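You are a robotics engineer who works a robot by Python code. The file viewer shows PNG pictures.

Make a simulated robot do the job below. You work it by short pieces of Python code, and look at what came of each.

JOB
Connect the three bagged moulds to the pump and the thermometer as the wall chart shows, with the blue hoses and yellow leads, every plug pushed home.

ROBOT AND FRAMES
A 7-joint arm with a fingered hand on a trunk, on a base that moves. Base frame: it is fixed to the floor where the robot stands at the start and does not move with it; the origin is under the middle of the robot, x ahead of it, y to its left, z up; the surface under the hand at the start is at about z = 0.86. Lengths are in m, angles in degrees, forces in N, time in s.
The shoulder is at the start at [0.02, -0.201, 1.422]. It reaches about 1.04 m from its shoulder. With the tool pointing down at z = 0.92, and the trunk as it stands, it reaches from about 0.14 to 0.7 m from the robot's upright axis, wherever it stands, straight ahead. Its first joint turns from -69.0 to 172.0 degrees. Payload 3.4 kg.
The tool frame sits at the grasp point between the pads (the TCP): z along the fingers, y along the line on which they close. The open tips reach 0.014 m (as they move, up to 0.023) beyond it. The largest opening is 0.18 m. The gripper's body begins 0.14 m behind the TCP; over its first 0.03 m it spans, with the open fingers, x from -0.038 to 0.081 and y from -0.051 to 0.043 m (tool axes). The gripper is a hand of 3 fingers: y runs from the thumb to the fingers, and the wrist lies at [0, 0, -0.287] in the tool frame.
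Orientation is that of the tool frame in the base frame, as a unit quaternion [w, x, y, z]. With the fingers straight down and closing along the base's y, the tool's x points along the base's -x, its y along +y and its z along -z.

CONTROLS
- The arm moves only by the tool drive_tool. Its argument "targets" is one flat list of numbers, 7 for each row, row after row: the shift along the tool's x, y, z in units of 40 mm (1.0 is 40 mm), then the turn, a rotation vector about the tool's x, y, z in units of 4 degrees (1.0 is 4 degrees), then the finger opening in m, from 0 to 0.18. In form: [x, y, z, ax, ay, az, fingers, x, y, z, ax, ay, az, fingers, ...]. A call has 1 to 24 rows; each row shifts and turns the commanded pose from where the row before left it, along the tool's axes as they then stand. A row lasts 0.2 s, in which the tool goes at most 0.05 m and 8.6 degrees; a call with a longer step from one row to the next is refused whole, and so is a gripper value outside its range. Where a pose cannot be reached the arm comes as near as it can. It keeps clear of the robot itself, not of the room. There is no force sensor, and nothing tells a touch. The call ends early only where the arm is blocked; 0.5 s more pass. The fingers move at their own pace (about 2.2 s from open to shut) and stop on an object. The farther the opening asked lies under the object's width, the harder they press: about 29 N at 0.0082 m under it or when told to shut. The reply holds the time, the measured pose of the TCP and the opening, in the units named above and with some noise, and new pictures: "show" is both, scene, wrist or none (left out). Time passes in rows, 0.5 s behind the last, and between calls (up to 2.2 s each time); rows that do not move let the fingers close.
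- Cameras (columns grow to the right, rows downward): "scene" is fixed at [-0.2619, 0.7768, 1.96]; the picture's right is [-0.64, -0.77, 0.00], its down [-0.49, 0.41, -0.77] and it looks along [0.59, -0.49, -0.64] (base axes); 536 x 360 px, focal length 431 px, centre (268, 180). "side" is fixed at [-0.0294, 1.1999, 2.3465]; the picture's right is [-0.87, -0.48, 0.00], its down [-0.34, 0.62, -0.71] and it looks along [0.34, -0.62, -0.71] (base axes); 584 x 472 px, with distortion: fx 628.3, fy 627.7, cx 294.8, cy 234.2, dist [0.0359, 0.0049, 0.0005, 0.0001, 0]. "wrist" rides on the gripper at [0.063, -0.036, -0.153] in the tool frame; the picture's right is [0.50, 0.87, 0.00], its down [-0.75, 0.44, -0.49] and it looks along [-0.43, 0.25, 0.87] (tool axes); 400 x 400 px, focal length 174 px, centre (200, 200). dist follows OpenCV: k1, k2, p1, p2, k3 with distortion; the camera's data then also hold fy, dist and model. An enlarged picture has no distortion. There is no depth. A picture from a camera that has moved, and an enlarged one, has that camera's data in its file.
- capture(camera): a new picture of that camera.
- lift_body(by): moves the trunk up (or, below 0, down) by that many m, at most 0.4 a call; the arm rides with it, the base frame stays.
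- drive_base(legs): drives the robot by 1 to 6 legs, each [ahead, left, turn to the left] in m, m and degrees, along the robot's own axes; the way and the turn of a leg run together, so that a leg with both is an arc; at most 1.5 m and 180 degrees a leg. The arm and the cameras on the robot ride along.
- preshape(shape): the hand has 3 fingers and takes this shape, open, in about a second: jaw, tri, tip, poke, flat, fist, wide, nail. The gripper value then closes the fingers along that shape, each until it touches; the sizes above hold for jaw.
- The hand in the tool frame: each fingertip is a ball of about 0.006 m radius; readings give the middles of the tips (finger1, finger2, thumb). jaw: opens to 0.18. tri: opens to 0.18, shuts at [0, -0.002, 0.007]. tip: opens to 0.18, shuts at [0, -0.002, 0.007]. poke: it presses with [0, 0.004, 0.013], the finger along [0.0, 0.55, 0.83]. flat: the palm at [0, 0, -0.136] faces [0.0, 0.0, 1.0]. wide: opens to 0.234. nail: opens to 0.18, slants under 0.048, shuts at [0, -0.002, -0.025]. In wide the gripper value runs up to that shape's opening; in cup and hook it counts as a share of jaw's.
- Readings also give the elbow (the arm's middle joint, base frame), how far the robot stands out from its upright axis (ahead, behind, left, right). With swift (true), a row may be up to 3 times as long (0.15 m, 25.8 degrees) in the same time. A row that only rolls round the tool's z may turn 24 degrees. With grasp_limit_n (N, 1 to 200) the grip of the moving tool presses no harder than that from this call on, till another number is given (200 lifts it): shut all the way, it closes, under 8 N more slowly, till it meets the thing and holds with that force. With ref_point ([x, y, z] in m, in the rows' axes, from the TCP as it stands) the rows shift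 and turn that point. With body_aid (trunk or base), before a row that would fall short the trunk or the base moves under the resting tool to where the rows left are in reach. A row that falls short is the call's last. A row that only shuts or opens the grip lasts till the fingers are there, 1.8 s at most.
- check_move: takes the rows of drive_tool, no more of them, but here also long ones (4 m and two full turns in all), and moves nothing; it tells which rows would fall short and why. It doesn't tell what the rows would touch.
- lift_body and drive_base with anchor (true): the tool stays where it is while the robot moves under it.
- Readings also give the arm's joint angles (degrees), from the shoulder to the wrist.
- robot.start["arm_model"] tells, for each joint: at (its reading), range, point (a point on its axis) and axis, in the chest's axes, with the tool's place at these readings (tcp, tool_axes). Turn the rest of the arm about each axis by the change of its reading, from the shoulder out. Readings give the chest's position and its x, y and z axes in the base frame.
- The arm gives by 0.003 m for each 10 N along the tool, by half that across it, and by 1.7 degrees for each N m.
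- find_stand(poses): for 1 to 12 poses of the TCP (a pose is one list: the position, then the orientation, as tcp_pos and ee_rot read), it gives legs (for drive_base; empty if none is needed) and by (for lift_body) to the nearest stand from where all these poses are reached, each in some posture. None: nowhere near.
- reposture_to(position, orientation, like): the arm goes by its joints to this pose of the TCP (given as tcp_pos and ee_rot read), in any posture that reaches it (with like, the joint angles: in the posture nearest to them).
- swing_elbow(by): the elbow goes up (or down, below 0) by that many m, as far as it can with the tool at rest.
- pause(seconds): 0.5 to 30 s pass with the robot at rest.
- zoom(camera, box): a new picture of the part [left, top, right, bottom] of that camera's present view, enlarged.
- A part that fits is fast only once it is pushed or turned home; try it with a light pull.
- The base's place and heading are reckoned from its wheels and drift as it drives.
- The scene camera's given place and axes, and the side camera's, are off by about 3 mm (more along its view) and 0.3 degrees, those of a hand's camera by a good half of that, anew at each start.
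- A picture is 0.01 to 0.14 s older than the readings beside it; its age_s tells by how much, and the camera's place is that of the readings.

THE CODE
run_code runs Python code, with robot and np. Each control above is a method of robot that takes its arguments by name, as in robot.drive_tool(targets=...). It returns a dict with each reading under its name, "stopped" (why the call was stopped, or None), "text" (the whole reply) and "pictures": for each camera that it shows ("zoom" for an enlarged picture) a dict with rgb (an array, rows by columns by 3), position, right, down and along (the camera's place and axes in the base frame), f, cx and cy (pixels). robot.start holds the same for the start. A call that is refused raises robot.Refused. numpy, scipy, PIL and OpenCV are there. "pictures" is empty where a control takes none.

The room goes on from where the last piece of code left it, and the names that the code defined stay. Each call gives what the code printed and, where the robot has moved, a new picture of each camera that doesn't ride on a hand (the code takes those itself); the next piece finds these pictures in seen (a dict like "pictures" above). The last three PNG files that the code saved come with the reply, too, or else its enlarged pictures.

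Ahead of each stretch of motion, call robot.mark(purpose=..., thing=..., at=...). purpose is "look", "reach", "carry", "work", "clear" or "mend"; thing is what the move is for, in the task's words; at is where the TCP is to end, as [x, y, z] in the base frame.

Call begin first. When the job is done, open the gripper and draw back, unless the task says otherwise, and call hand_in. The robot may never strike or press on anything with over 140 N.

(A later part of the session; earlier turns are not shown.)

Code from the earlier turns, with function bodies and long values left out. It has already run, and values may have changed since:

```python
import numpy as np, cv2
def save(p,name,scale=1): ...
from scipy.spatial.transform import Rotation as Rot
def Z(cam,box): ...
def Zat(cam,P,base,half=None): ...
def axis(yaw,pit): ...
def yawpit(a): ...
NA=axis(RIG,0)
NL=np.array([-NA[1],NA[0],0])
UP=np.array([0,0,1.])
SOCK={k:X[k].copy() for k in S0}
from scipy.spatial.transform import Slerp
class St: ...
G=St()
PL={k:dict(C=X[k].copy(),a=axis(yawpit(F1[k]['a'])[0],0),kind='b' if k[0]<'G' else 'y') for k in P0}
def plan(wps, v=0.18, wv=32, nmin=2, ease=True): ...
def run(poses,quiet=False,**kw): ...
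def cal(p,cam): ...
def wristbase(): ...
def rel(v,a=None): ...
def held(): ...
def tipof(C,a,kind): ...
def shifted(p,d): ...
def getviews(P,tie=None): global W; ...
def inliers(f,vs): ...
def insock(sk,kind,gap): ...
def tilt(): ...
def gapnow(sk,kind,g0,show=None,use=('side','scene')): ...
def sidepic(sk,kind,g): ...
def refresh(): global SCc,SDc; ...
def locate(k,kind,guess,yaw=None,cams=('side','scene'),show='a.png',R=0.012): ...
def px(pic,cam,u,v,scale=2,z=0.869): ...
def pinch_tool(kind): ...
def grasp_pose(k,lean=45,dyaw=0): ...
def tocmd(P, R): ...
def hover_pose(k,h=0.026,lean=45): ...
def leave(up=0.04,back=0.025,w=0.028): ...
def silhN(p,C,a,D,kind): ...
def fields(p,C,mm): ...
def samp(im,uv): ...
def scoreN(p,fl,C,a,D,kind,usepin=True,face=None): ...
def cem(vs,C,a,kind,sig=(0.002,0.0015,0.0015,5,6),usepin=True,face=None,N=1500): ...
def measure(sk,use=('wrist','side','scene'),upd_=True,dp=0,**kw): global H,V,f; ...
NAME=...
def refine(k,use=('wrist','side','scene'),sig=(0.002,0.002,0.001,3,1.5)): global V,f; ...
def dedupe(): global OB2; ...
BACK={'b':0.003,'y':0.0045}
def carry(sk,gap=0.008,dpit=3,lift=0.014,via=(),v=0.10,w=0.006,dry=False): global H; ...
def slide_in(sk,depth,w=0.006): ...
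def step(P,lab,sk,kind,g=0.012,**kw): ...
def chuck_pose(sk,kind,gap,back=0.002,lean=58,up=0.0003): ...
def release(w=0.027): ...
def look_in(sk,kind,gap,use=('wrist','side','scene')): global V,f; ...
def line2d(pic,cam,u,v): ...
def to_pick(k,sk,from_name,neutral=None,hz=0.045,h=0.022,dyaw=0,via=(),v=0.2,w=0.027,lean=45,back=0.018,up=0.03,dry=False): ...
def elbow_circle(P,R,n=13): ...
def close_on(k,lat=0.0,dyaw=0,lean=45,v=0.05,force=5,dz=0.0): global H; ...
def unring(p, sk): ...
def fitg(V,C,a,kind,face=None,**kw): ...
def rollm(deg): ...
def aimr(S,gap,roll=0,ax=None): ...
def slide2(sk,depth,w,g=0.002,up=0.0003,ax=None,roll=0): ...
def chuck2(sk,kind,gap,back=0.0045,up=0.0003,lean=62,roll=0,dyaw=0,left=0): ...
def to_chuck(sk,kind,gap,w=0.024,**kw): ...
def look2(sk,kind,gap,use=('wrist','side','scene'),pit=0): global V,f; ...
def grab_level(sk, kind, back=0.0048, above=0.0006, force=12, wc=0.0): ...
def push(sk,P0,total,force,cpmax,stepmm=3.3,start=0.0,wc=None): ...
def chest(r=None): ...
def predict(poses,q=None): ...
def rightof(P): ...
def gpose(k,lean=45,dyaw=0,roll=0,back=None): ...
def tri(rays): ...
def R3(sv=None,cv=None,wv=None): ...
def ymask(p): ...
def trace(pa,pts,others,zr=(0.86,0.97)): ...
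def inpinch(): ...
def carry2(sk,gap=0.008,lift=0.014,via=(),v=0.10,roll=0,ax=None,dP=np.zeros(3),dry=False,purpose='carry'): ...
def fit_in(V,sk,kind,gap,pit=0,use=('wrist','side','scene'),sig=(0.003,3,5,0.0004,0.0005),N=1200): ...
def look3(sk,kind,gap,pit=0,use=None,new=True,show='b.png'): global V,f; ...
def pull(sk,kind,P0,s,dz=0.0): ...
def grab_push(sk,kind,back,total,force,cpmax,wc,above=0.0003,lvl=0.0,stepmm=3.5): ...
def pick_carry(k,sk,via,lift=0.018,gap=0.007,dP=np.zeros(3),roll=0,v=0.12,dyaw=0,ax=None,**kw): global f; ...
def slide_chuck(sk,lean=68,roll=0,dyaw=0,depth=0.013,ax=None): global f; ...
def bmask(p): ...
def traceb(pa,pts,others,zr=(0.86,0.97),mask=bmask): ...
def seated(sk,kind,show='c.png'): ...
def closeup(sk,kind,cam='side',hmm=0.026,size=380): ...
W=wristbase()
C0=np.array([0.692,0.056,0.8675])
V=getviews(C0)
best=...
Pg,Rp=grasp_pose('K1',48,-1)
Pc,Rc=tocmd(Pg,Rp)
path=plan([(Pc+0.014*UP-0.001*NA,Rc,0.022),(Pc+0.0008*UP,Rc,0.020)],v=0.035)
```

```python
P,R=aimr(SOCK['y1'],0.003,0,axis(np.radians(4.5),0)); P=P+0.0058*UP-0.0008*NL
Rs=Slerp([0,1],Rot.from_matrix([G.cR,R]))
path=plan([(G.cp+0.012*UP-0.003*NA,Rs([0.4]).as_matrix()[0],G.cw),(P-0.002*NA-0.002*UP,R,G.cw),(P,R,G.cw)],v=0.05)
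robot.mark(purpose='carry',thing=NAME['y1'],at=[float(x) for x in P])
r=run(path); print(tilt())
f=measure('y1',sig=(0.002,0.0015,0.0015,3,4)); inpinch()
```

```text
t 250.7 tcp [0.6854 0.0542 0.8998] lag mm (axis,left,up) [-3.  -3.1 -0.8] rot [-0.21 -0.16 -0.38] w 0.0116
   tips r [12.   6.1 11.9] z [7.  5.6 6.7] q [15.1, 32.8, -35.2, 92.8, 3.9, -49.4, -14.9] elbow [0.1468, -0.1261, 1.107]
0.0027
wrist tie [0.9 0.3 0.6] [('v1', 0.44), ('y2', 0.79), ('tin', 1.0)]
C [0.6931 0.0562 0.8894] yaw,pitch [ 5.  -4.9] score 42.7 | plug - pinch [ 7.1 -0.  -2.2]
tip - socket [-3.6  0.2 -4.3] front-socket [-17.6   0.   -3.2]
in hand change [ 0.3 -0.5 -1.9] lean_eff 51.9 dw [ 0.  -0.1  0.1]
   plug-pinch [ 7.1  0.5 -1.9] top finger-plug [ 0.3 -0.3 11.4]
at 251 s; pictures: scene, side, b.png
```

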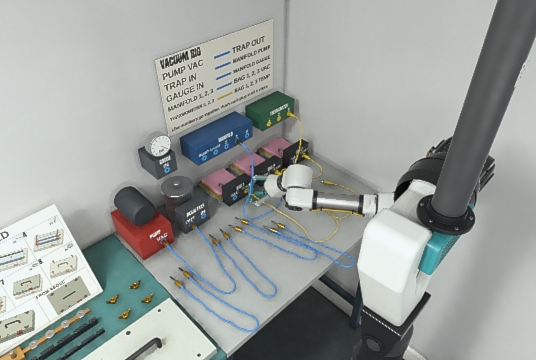

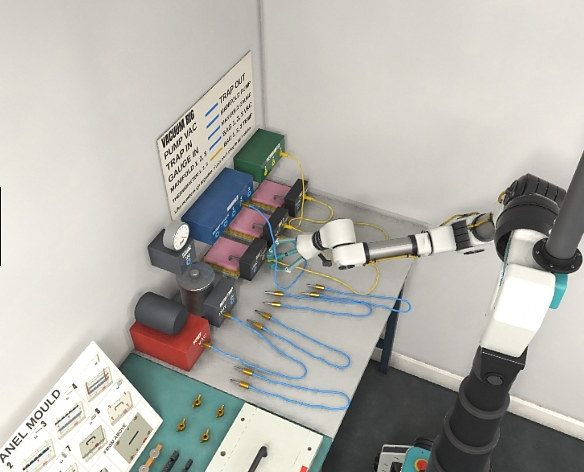

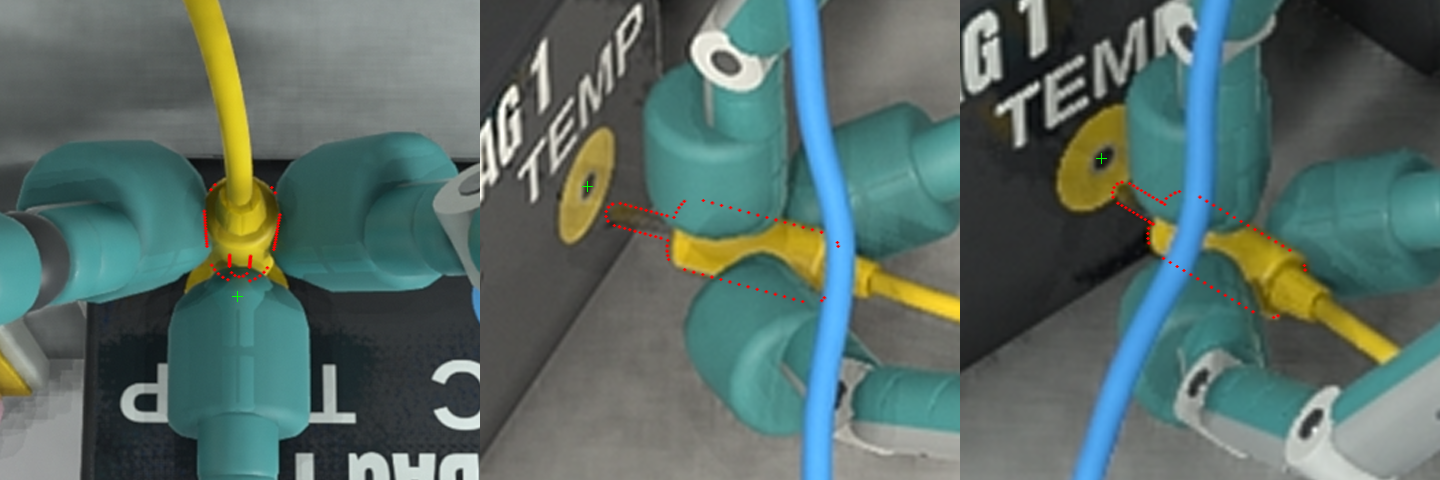

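```python
def enter(sk,depth=0.0042,tol=1.0,g1=0.0016,maxit=3,pitch_frac=0.7):
    global f
    for it in range(maxit):
        C,a=held(); T=tipof(C,a,'y'); e=rel(T-SOCK[sk]); y,p_=yawpit(a)
        if abs(e[1])<=tol*0.8 and -0.7*tol<=e[2]<=1.1*tol and e[0]>-4.5 and G.w>0.0085:
            P=G.cp+(depth-e[0]/1000)*NA+(0.0003-0.5*e[2]/1000)*UP-0.4*e[1]/1000*NL
            robot.mark(purpose='work',thing=NAME[sk],at=[float(x) for x in P])
            n=3; P1=G.cp+(P-G.cp)-((P-G.cp)@NA)*NA
            run([(P1+((P-G.cp)@NA)*NA*k/n,G.cR.copy(),G.cw) for k in range(1,n+1)]); print(tilt())
            f=measure(sk,show='a.png'); inpinch(); return True
        if G.w<0.0085: print('lost'); return False
        if it==maxit-1: break
        pt=p_*(1-pitch_frac) if abs(np.degrees(p_))>2.5 else p_
        P,R=aimr(SOCK[sk]+0.0007*UP,g1,0,axis(y,pt))
        run(plan([(P,R,G.cw)],v=0.03,wv=15,nmin=1,ease=False),quiet=True)
        f=measure(sk,sig=(0.0015,0.001,0.0015,2,3),show='a.png'); inpinch()
    print('not aligned'); return False
ok=enter('y1')
if ok: g=look3('y1','y',0.010,pit=2,new=False)
```

```text
wrist tie [-0.5  0.5 -0.4] [('y2', 0.79), ('mg', 0.98), ('tin', 1.0)]
C [0.6953 0.0566 0.894 ] yaw,pitch [ 6.6 -0.3] score 41.5 | plug - pinch [ 6.6  0.  -2.1]
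tip - socket [-1.4  1.2  2.4] front-socket [-15.4   0.6   2.4]
in hand change [-0.4  0.3  0.2] lean_eff 50.9 dw [ 0.  -0.1  0.2]
   plug-pinch [ 6.7  0.5 -1.8] top finger-plug [ 0.9 -0.7 11.2]
wrist tie [0.6 0.6 0.3] [('y2', 0.79), ('mg', 1.0), ('tin', 1.0)]
C [0.6954 0.0555 0.8919] yaw,pitch [ 6.4 -0.4] score 42.4 | plug - pinch [ 7.   0.1 -2.3]
tip - socket [-1.3 -0.   0.2] front-socket [-15.2  -0.6   0.3]
in hand change [ 0.3  0.  -0.1] lean_eff 51.0 dw [ 0.  -0.2  0.2]
   plug-pinch [ 7.1  0.6 -1.9] top finger-plug [ 0.6 -0.7 11.3]
t 253.3 tcp [0.6921 0.0541 0.9018] lag mm (axis,left,up) [-2.9 -2.2 -0.3] rot [-0.08 -0.04 -0.56] w 0.0116
   tips r [12.   6.1 11.9] z [7.  5.6 6.7] q [13.7, 31.7, -33.9, 91.2, -0.7, -45.1, -13.3] elbow [0.1406, -0.1193, 1.1]
0.0026
wrist tie [ 0.1 -0.3 -0.8] [('y2', 0.79), ('mg', 1.0), ('tin', 1.0)]
C [0.7001 0.0558 0.8916] yaw,pitch [7.4 2.2] score 43.5 | plug - pinch [ 6.4 -0.1 -2.4]
tip - socket [3.3 0.4 1.2] front-socket [-10.6  -0.4   0.6]
in hand change [-0.4 -0.1  0.2] lean_eff 48.4 dw [ 0.  -0.1  0.2]
   plug-pinch [ 6.6  0.4 -2. ] top finger-plug [ 1.5 -0.6 11.1]
gap 10.6 yaw,pit [7.1 0.7] mouth [0.  0.1] score 27.7 | centroid along -2.8 off plug [-0.5  6.7] off socket [-1.8  6.5] cmd-meas [ 3.   2.  -0.3] tilt 0.0026
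at 253 s; pictures: scene, side, a.png, b.png
```

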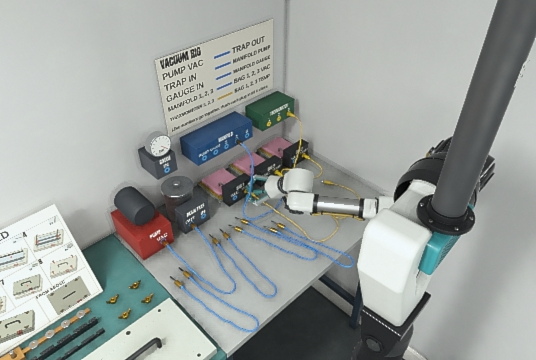

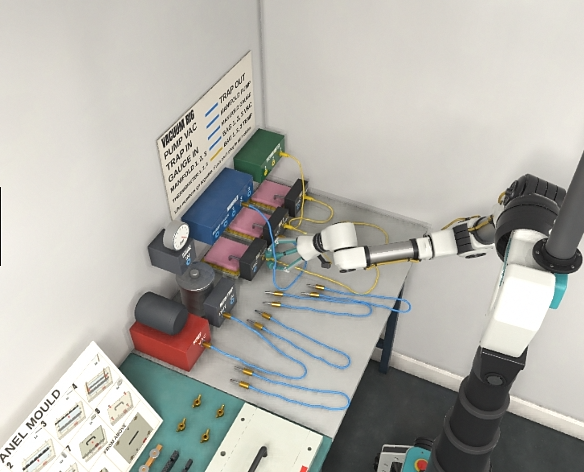

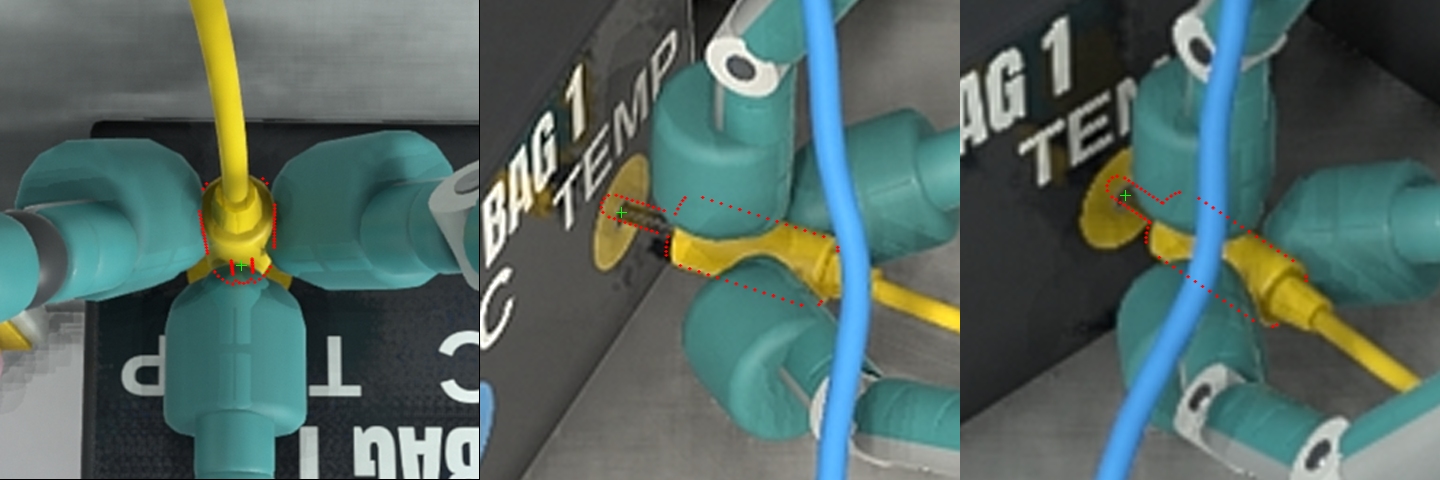

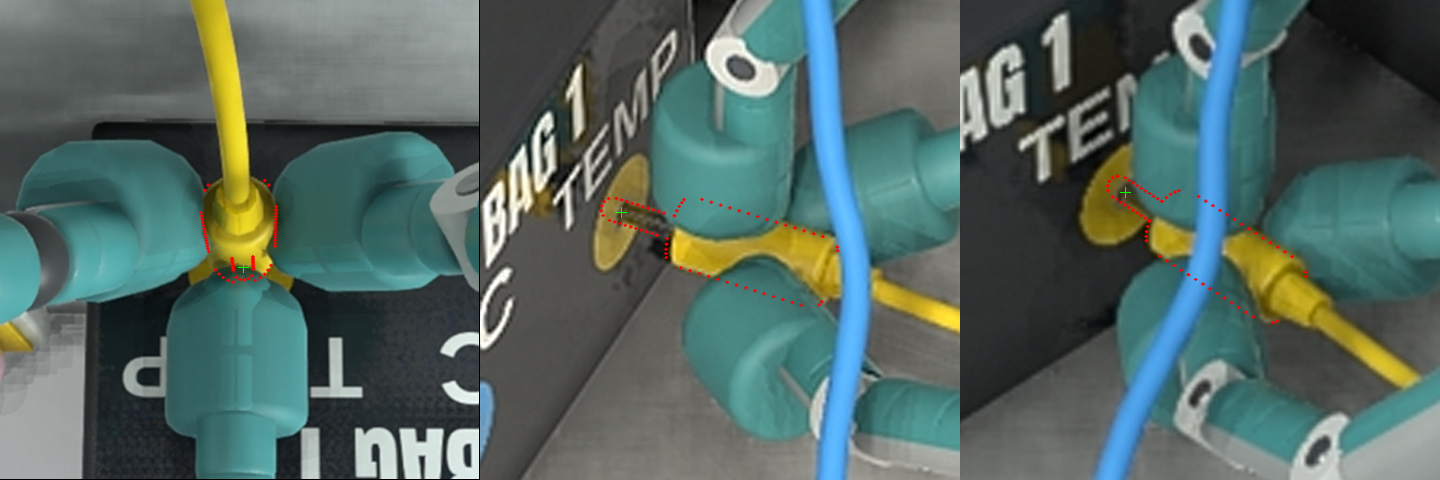

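```python
r=run([(G.cp+0.0022*NA+0.0008*NL-0.0004*UP,G.cR.copy(),G.cw)]); print(tilt())
V=getviews(insock('y1','y',0.009)); g=look3('y1','y',0.009,pit=1,new=False,show='a.png')
if g<0.0108:
    r=to_chuck('y1','y',g,up=-0.0038,lean=62,back=0.005); print(r['stands out'])
    g=look3('y1','y',g,pit=8)
```

```text
t 254.0 tcp [0.694  0.0541 0.9015] lag mm (axis,left,up) [-3.2 -3.2 -0.2] rot [-0.22 -0.22 -0.64] w 0.0116
   tips r [12.   6.1 11.9] z [7.  5.6 6.7] q [14.0, 31.6, -34.0, 90.9, -0.5, -45.1, -13.4] elbow [0.1463, -0.1206, 1.1009]
0.0024
wrist tie [-0.6 -0.8 -0.1] [('y2', 0.79), ('tin', 1.0), ('mg', 1.0)]
gap 9.8 yaw,pit [ 6.8 -1. ] mouth [-0.1  0. ] score 27.6 | centroid along -2.3 off plug [-0.3  6.7] off socket [-1.5  7.2] cmd-meas [ 3.8  2.5 -1.4] tilt 0.0024
t 256.1 tcp [0.6913 0.0567 0.8883] lag mm (axis,left,up) [-2.1 -2.1 -1.3] rot [-0.38  0.13 -0.39] w 0.0235
   tips r [17.7 18.2 20. ] z [8.5 7.1 6.7] q [6.3, 22.5, -24.8, 83.4, -23.9, -29.2, -5.3] elbow [0.0981, -0.0728, 1.0673]
[0.718, 0.278, 0.256, 0.42]
wrist tie [-0.2  1.1 -0.2] [('y1', 0.54), ('v1', 0.65), ('y2', 0.79), ('tin', 1.0)]
gap 10.5 yaw,pit [7.5 4.6] mouth [ 0.3 -0.2] score 28.6 | centroid along -3.3 off plug [ 1.5 -2.3] off socket [ 0.2 -4.7] cmd-meas [ 2.6  2.3 -0.6] tilt 0.0024
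at 256 s; pictures: scene, side, a.png, b.png
```

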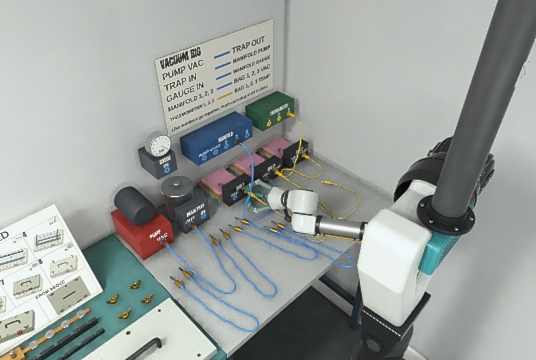

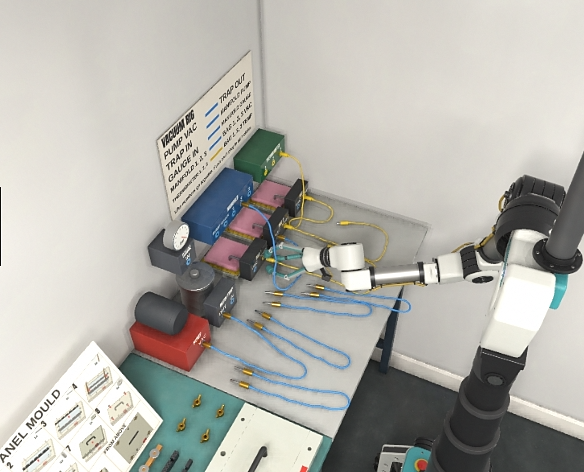

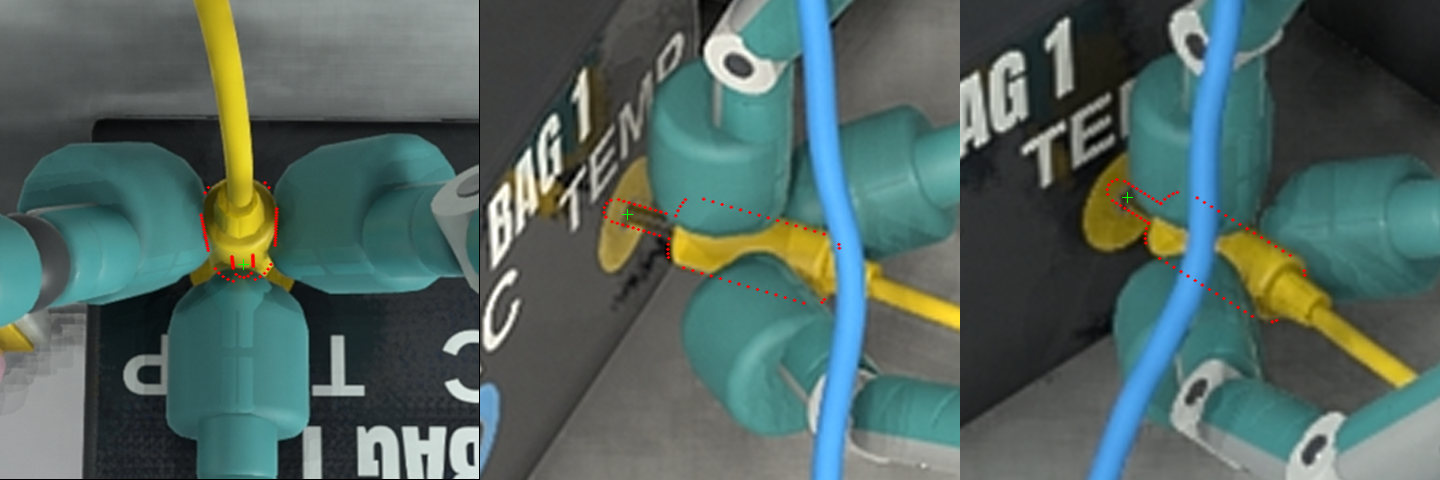

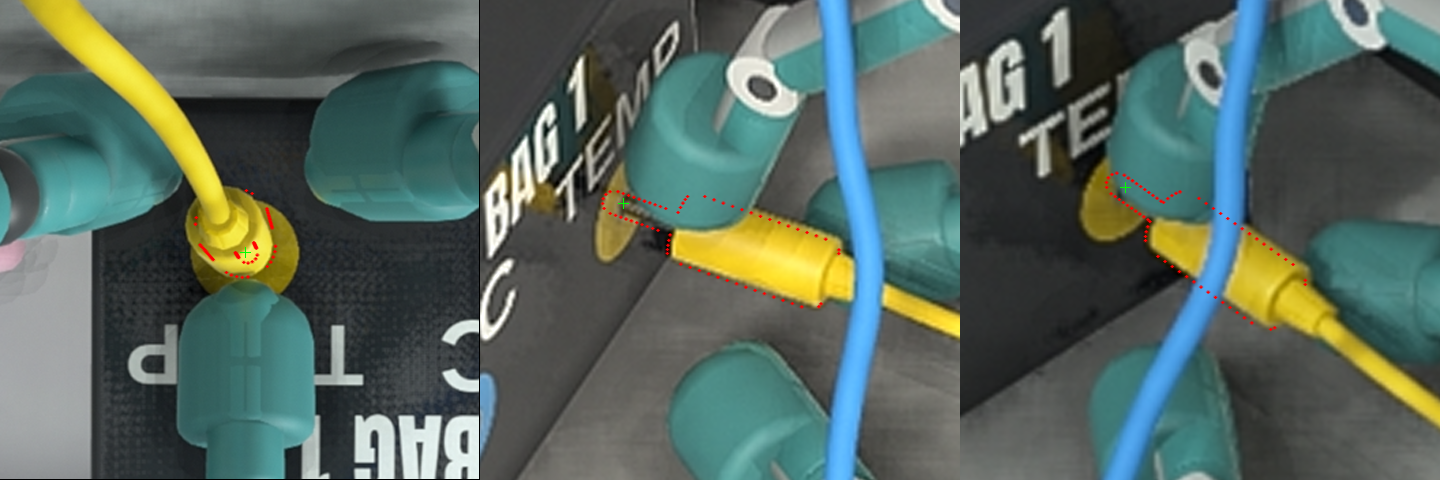

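```python
g=look3('y1','y',0.0105,pit=6,new=False,use=('wrist','side','scene'),show='a.png')
f['a']=axis(np.radians(9.5),np.radians(7)); f['C']=SOCK['y1']-f['a']*(0.0105+0.0129)
P0=grab_level('y1','y',back=0.0045,above=0.0)
g=look3('y1','y',0.0105,pit=1)
```

```text
gap 10.3 yaw,pit [9.9 5.7] mouth [ 0.4 -0.3] score 50.6 | centroid along -3.5 off plug [ 2.5 -1.7] off socket [ 0.2 -4.7] cmd-meas [ 2.6  2.3 -0.6] tilt 0.0024
shift [-1.1 -2.8  1.3] level [0.  2.6 3.7]
t 257.7 tcp [0.6898 0.0564 0.8921] lag mm (axis,left,up) [-2.5 -2.1 -2.4] rot [-0.4   0.04 -0.41] w 0.0102
   tips r [11.5 11.2  8.5] z [6.6 6.  7.3] q [6.1, 22.9, -24.9, 84.4, -23.6, -29.9, -5.4] elbow [0.0942, -0.0797, 1.0681]
wrist tie [-0.7  1.2 -1. ] [('y2', 0.79), ('tin', 1.0), ('mg', 1.0)]
gap 10.3 yaw,pit [5.1 2.1] mouth [ 0.2 -0.1] score 29.8 | centroid along -4.5 off plug [-0.3  0.4] off socket [-0.7 -0.7] cmd-meas [2.7 3.  0.5] tilt 0.0021
at 258 s; pictures: scene, side, a.png, b.png
```

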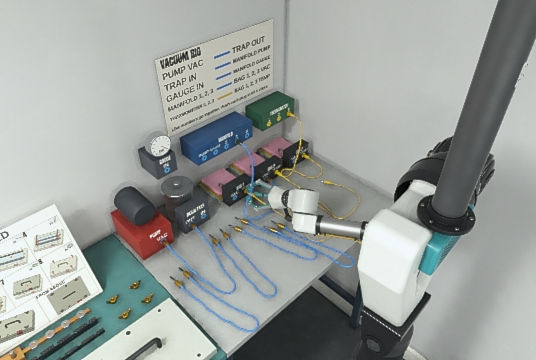

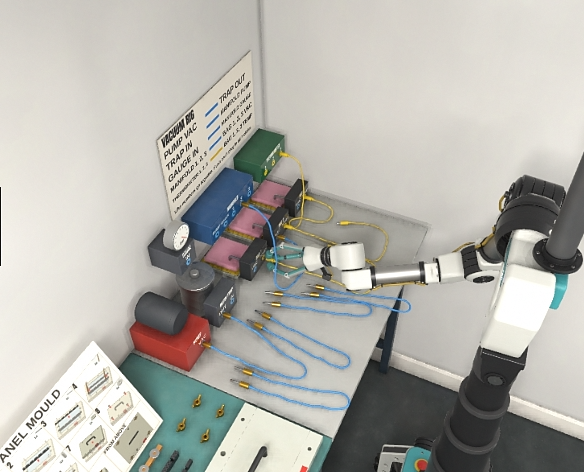

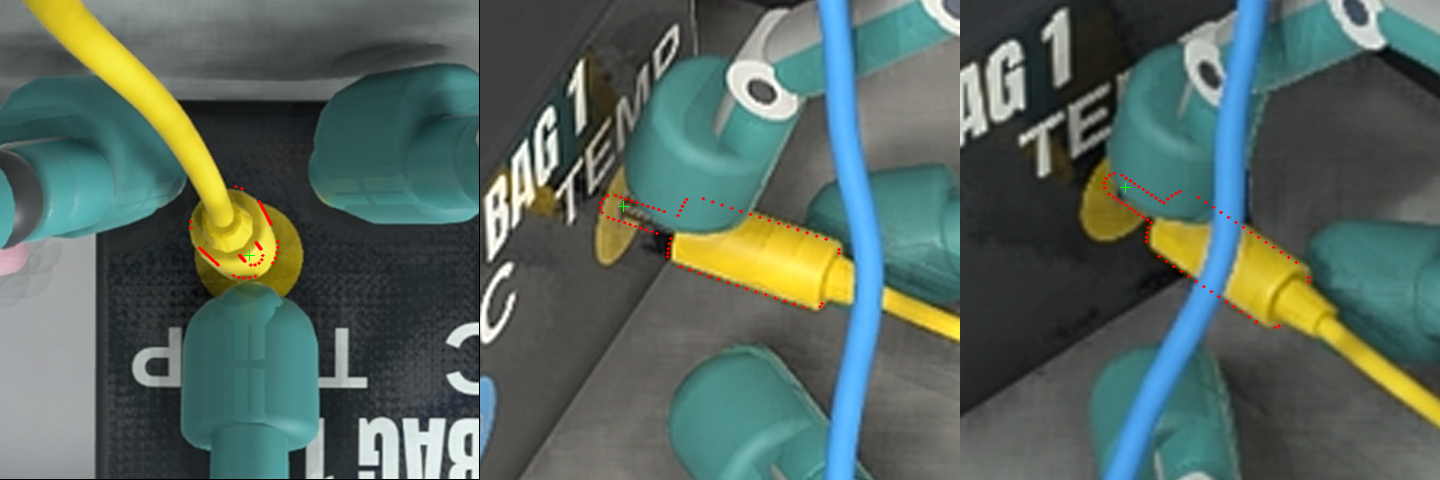

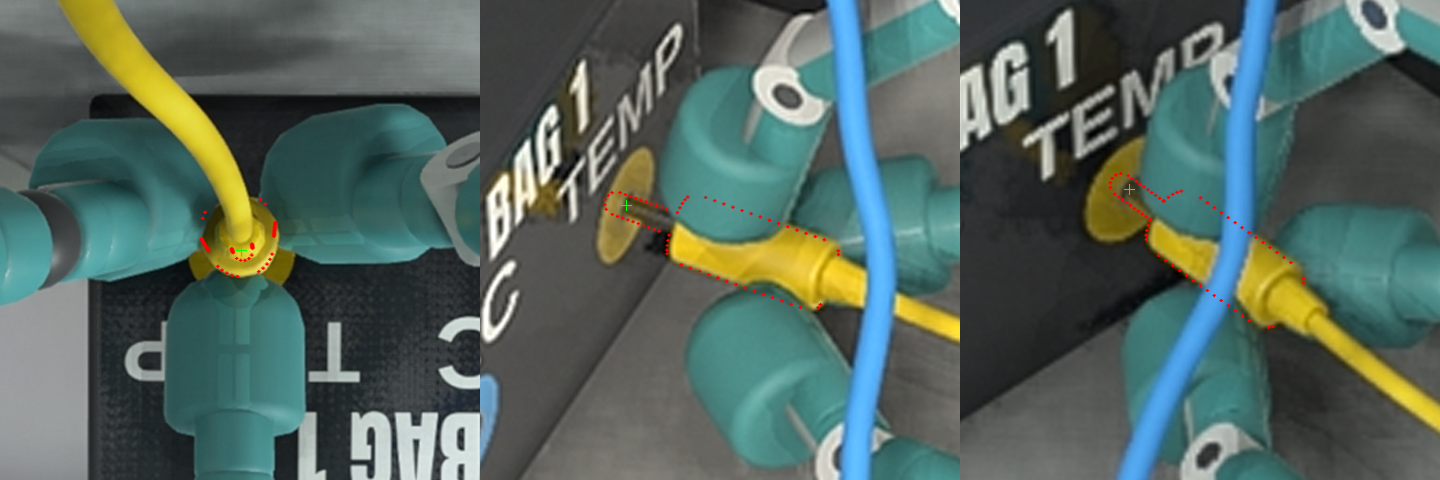

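```python
P0=P0+0.0005*NL+0.0003*UP; g0=g
r=push('y1',P0,g0+0.0085,18,0.007)
g=look3('y1','y',0.001)
```

```text
t 259.1 tcp [0.7026 0.0559 0.8941] lag mm (axis,left,up) [-8.6 -3.2  0.1] rot [-0.33 -0.   -0.53] w 0.0122
   tips r [10.7  9.4  8.9] z [7.5 4.7 6.7] q [8.4, 22.5, -25.4, 81.8, -22.7, -29.3, -5.8] elbow [0.1104, -0.0728, 1.0684]
wrist tie [-0.3  0.4  0.1] [('y2', 0.79), ('mg', 1.0), ('tin', 1.0)]
gap -0.4 yaw,pit [ 4.7 -0.5] mouth [ 0.1 -0.1] score 28.8 | centroid along -2.2 off plug [-1.1  0.9] off socket [-1.2  0.9] cmd-meas [ 8.5  3.1 -1.7] tilt 0.0001
at 259 s; pictures: scene, side, b.png
```

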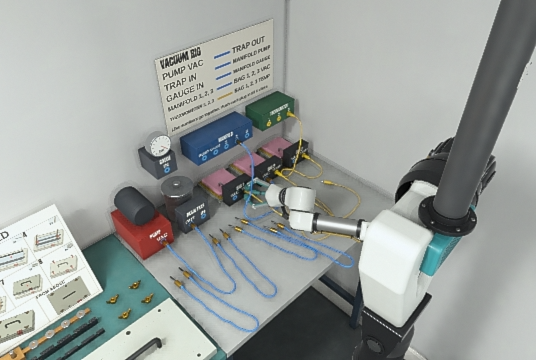

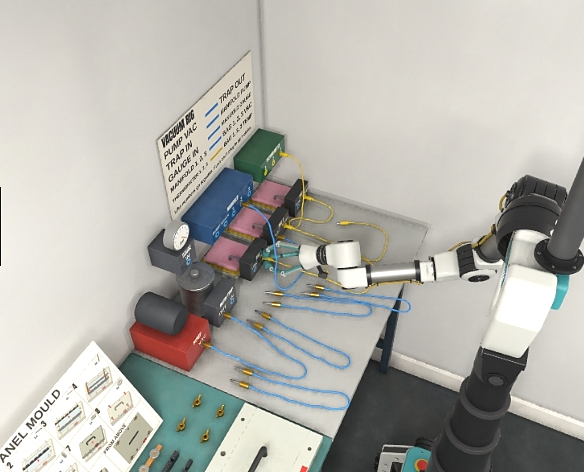

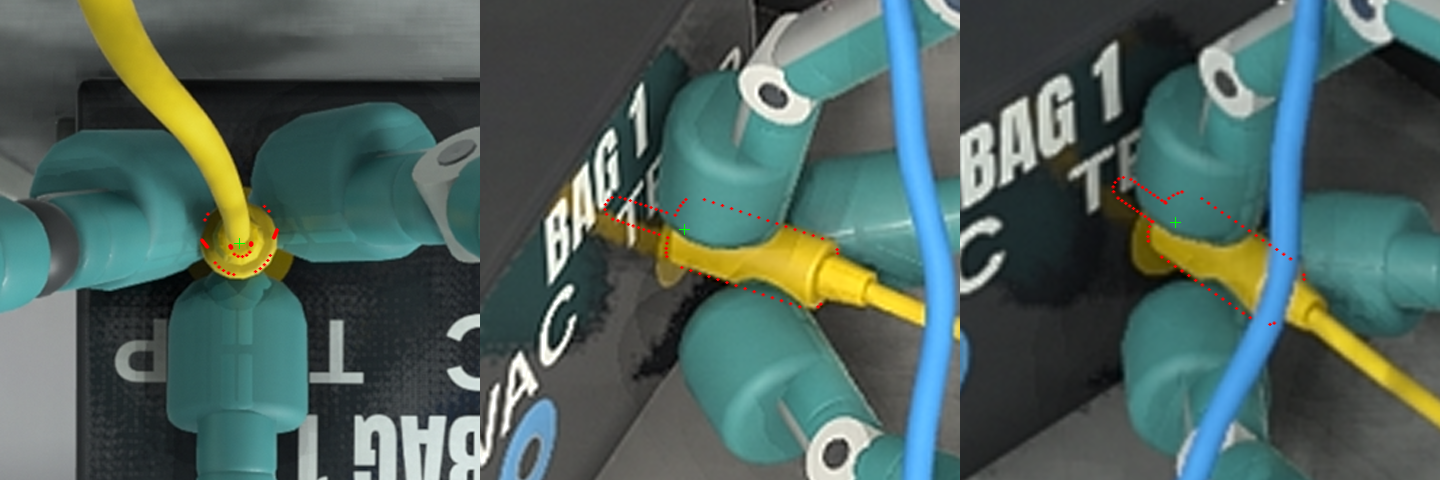

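```python
g=pull('y1','y',P0,g0-0.0035,-0.0003)
NEU=P0+(g0+0.0002)*NA-0.0003*UP
p1_=Z('side',[270,200,420,321]); save(p1_,'a.png',2)
p2_=Z('scene',[250,160,370,240]); save(p2_,'c.png',2)
```

```text
wrist tie [-0.1 -0.3 -1.3] [('y2', 0.79), ('mg', 1.0), ('tin', 0.81)]
gap -0.6 yaw,pit [ 4.2 -1. ] mouth [ 0.2 -0.3] score 29.6 | centroid along -4.1 off plug [-0.9  0.5] off socket [-0.8  0.6] cmd-meas [-1.9  3.6 -0.8] tilt 0.003
at 260 s; pictures: scene, side, b.png, a.png, c.png
```

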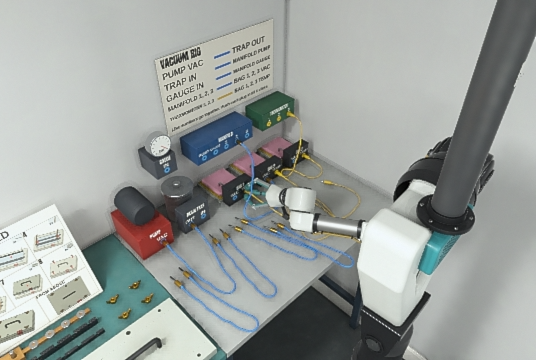

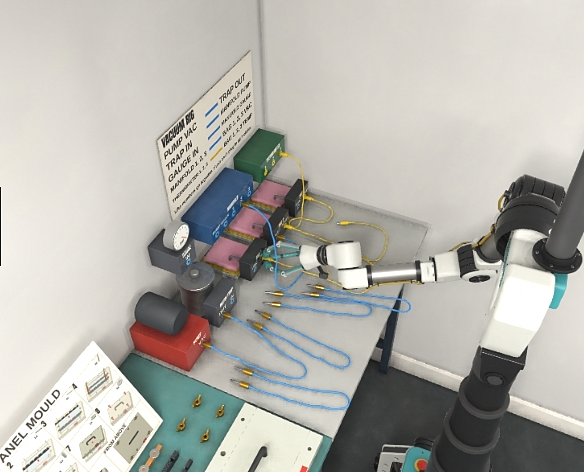

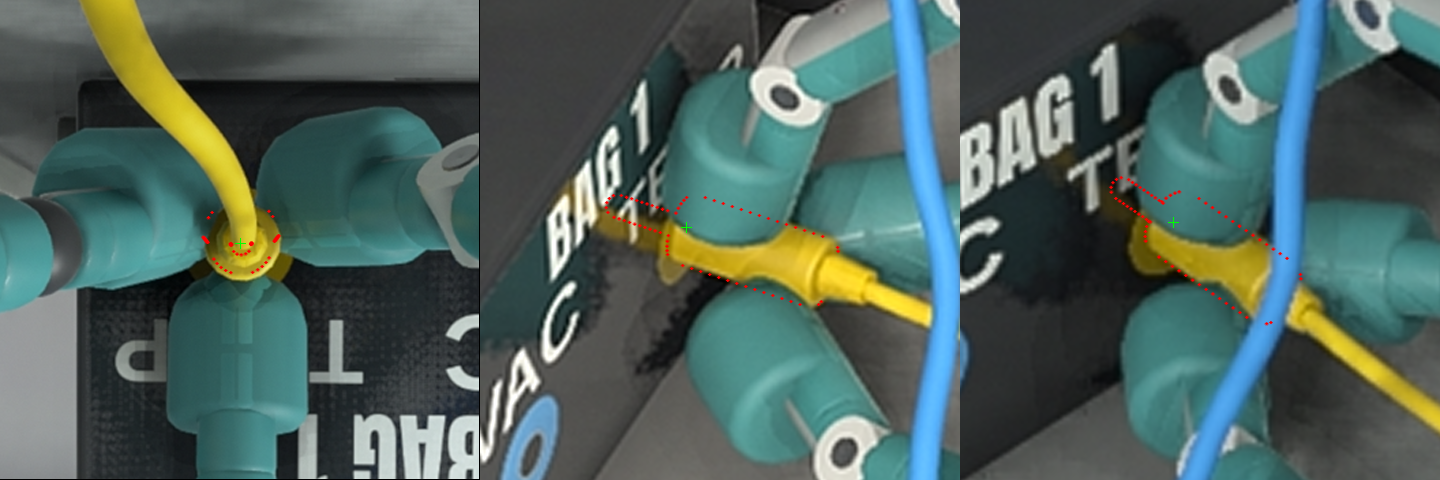

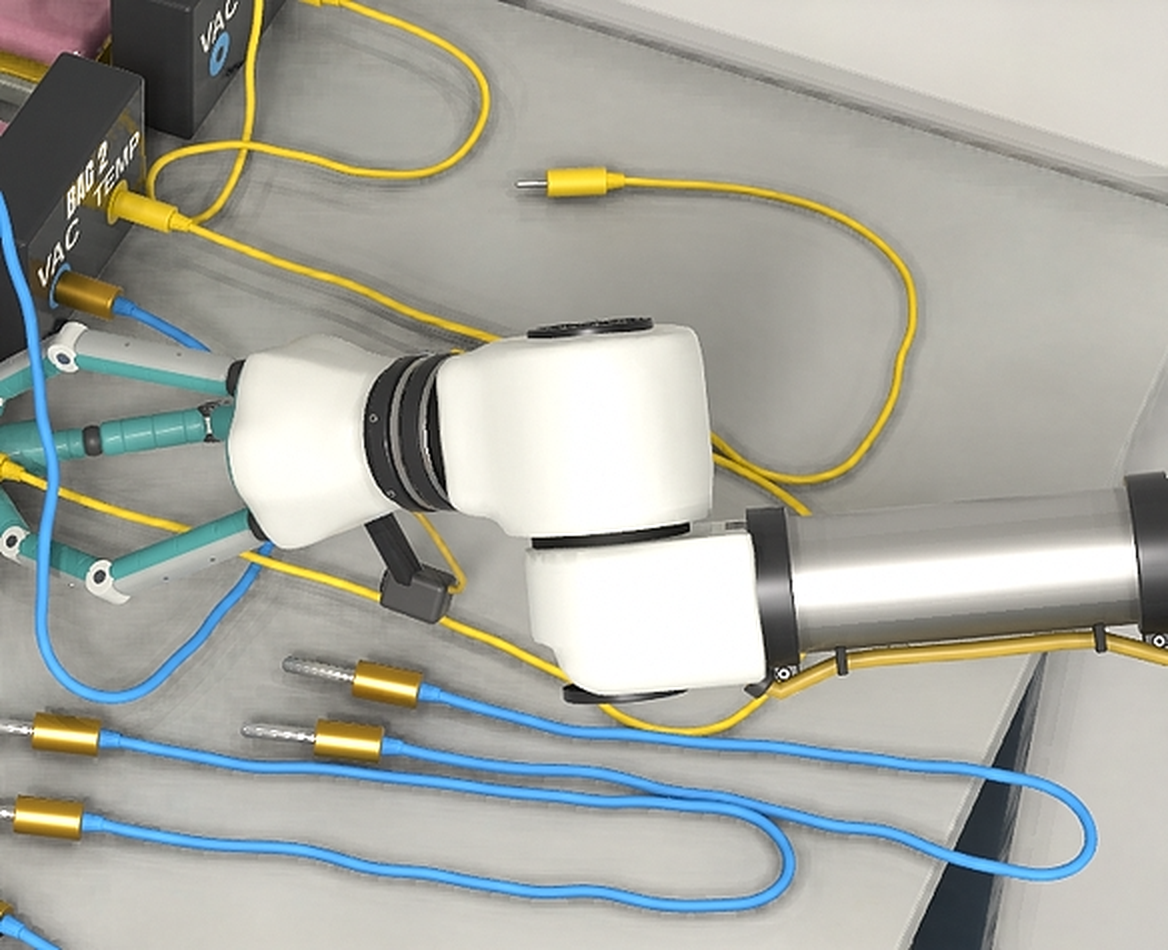

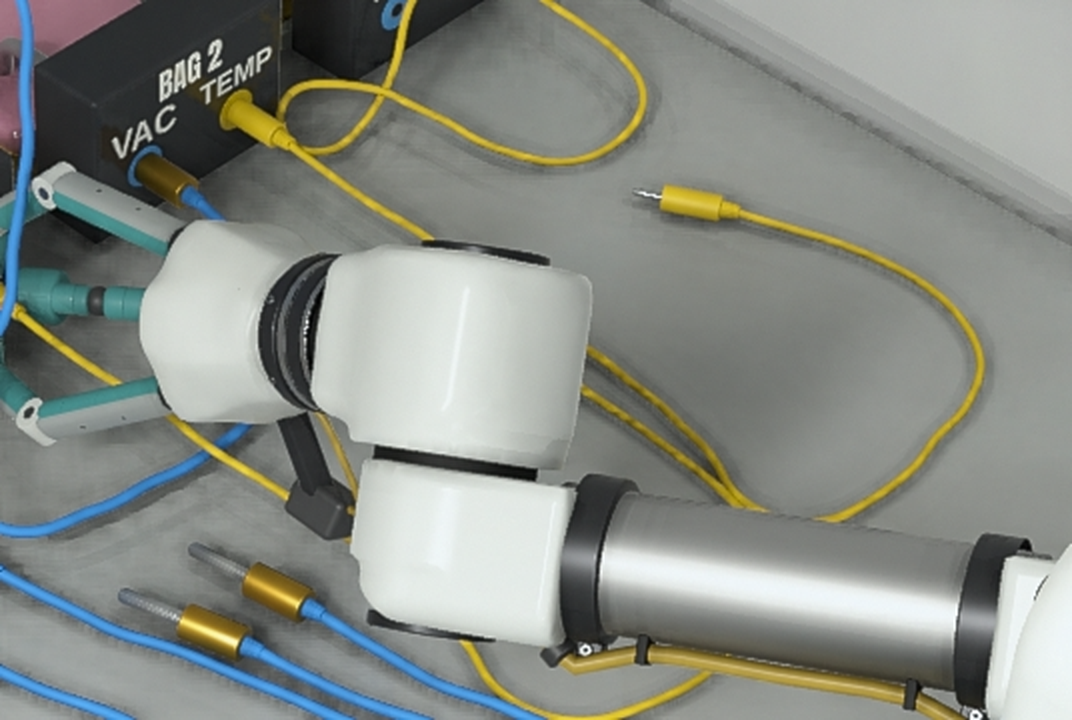

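```python
OFF=np.array([0.002,0.0015,-0.0003])
Pg,Rp=grasp_pose('K2',47,0)
via=[((0.62,0.015,0.945),0.5),((0.565,-0.09,0.94),0.9)]
print(predict(plan([(np.array(p_),Rp,0.02) for p_,_ in via]+[(Pg+0.025*UP,Rp,0.02)])))
r=to_pick('K2','t1',NAME['y1'],neutral=NEU,via=via,w=0.023,up=0.026,back=0.025,lean=47,h=0.026,hz=0.045)
W=wristbase(); save(W,'c.png',2)
p1_=Z('side',[270,200,420,321]); save(p1_,'a.png',2)
refine('K2',sig=(0.005,0.005,0.001,8,1.5))
```

```text
(array([-15.2,  50.6, -16.5, 108.3,   5.2, -38.7,  -8.6]), array([ 0.014, -0.245,  1.171]), array([ 0.347, -0.118,  1.098]))
t 264.0 tcp [ 0.5499 -0.1067  0.9025] lag mm (axis,left,up) [-2.5 -0.5  0.1] rot [ 0.01 -0.32 -0.12] w 0.0219
   tips r [16.5 17.4 18. ] z [6.9 7.9 7.4] q [-17.2, 50.5, -15.6, 110.1, 3.0, -39.2, -7.2] elbow [0.0064, -0.2444, 1.171]
stands out [0.556, 0.278, 0.256, 0.585]
wrist tie [0.7 0.1 1.2] [('v3', 1.0), ('y3', 0.79), ('t1', 1.0), ('m3', 1.0)]
C [ 0.5648 -0.1077  0.8678] yaw,pitch [ 6.3 -0.4] score 63.6 | plug - pinch [ 16.3  -1.2 -25.6]
moved [ 2.9 -0.9  0.3]
at 264 s; pictures: scene, side, c.png, a.png, b.png
```

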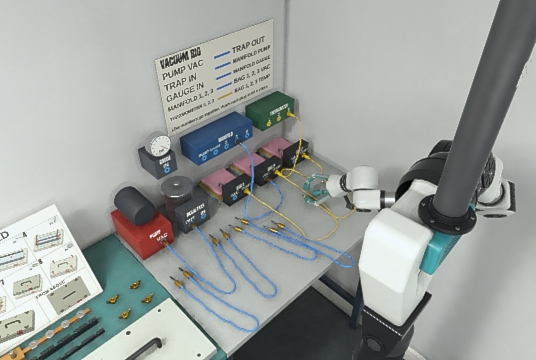

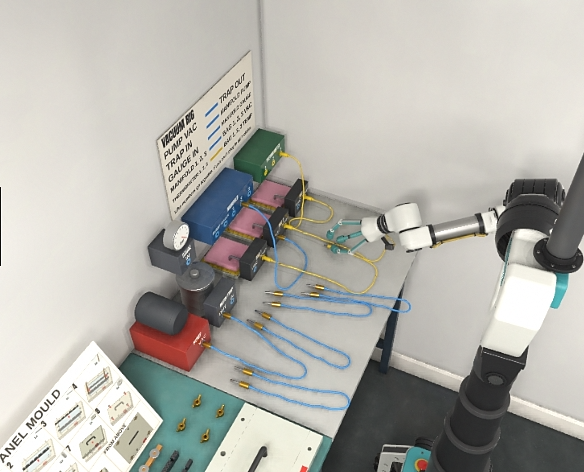

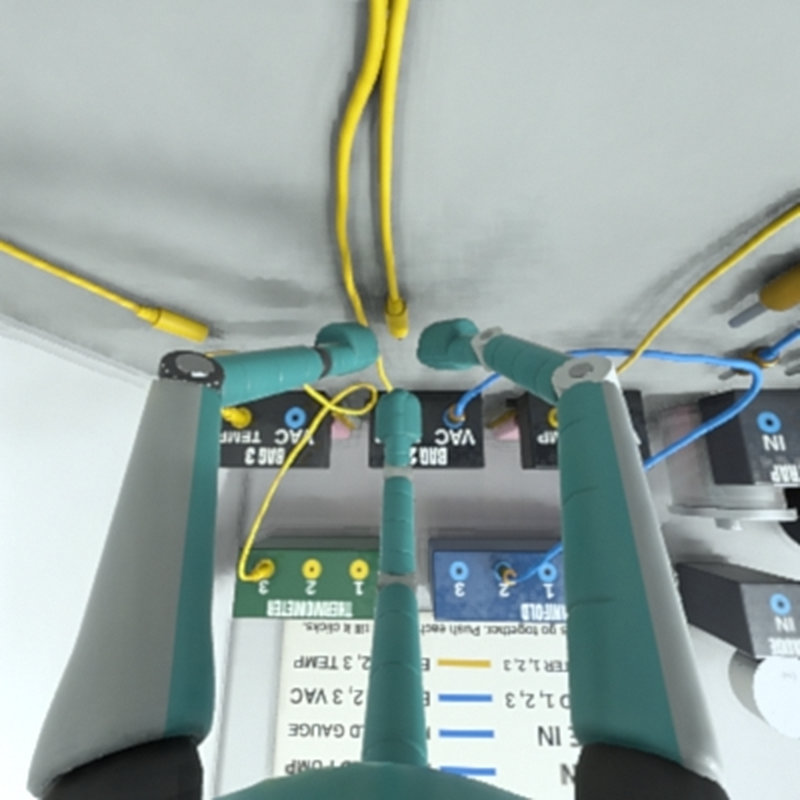

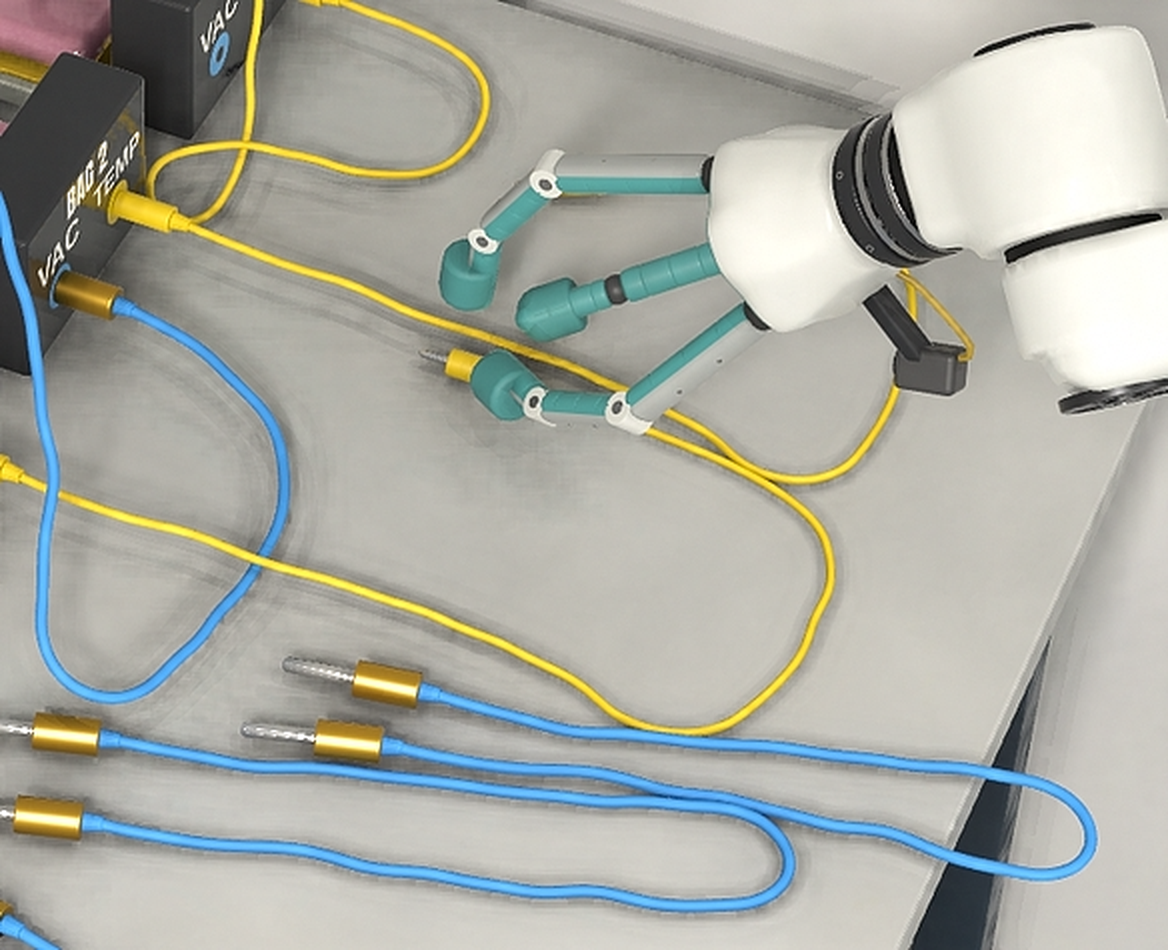

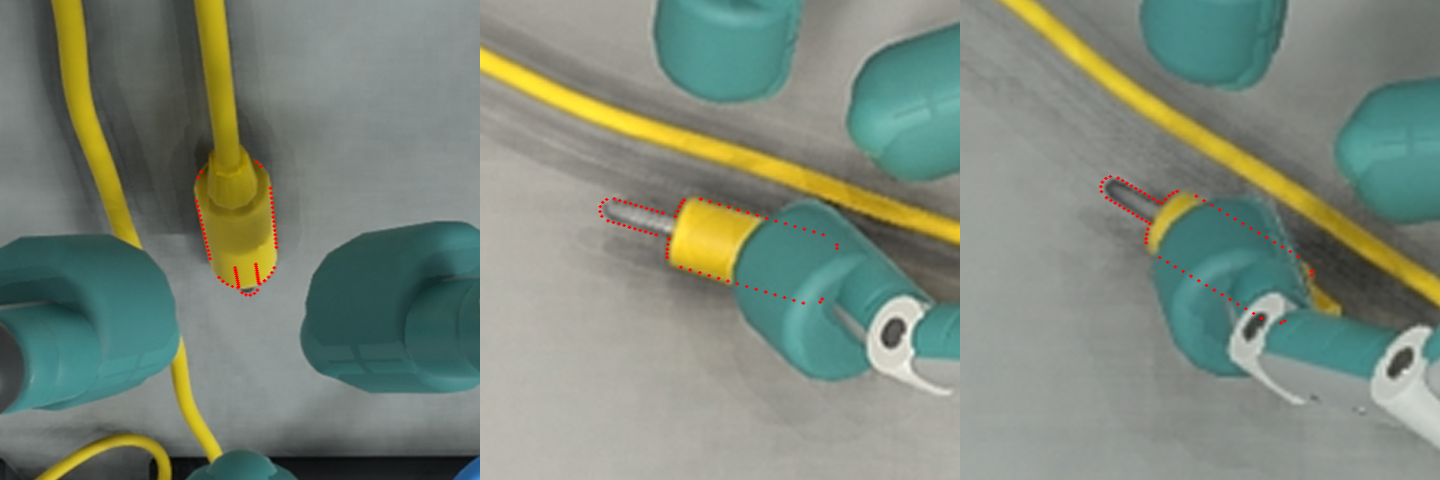

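```python
robot.mark(purpose='reach',thing=NAME['t1'],at=[float(x) for x in grasp_pose('K2',47)[0]])
BACK['y']=0.004
close_on('K2',lat=0.002,lean=47,force=3,dz=-0.0015)
f=measure(None,sig=(0.002,0.002,0.0007,4,3)); inpinch()
```

```text
t 266.1 tcp [ 0.5595 -0.1074  0.8774] lag mm (axis,left,up) [-3.4 -2.3  4.3] rot [-0.43 -0.26 -0.26] w 0.0119
   tips r [11.9  8.  11.1] z [6.8 6.1 6.9] q [-13.9, 50.9, -19.2, 104.3, 5.3, -33.6, -10.5] elbow [0.0213, -0.2466, 1.1731]
tilt 0.0018 0.0012
wrist tie [ 0.1 -0.1  1. ] [('v3', 1.0), ('t1', 1.0), ('m3', 1.0)]
C [ 0.5658 -0.106   0.8677] yaw,pitch [4.8 0.8] score 51.1 | plug - pinch [ 5.1  1.1 -2.1]
in hand change [ 0.1  3.5 -1.7] lean_eff 46.1 dw [ 0.  -0.7  0.4]
   plug-pinch [ 5.   1.6 -1.9] top finger-plug [ 4.5 -1.3 11.8]
at 266 s; pictures: scene, side, b.png
```

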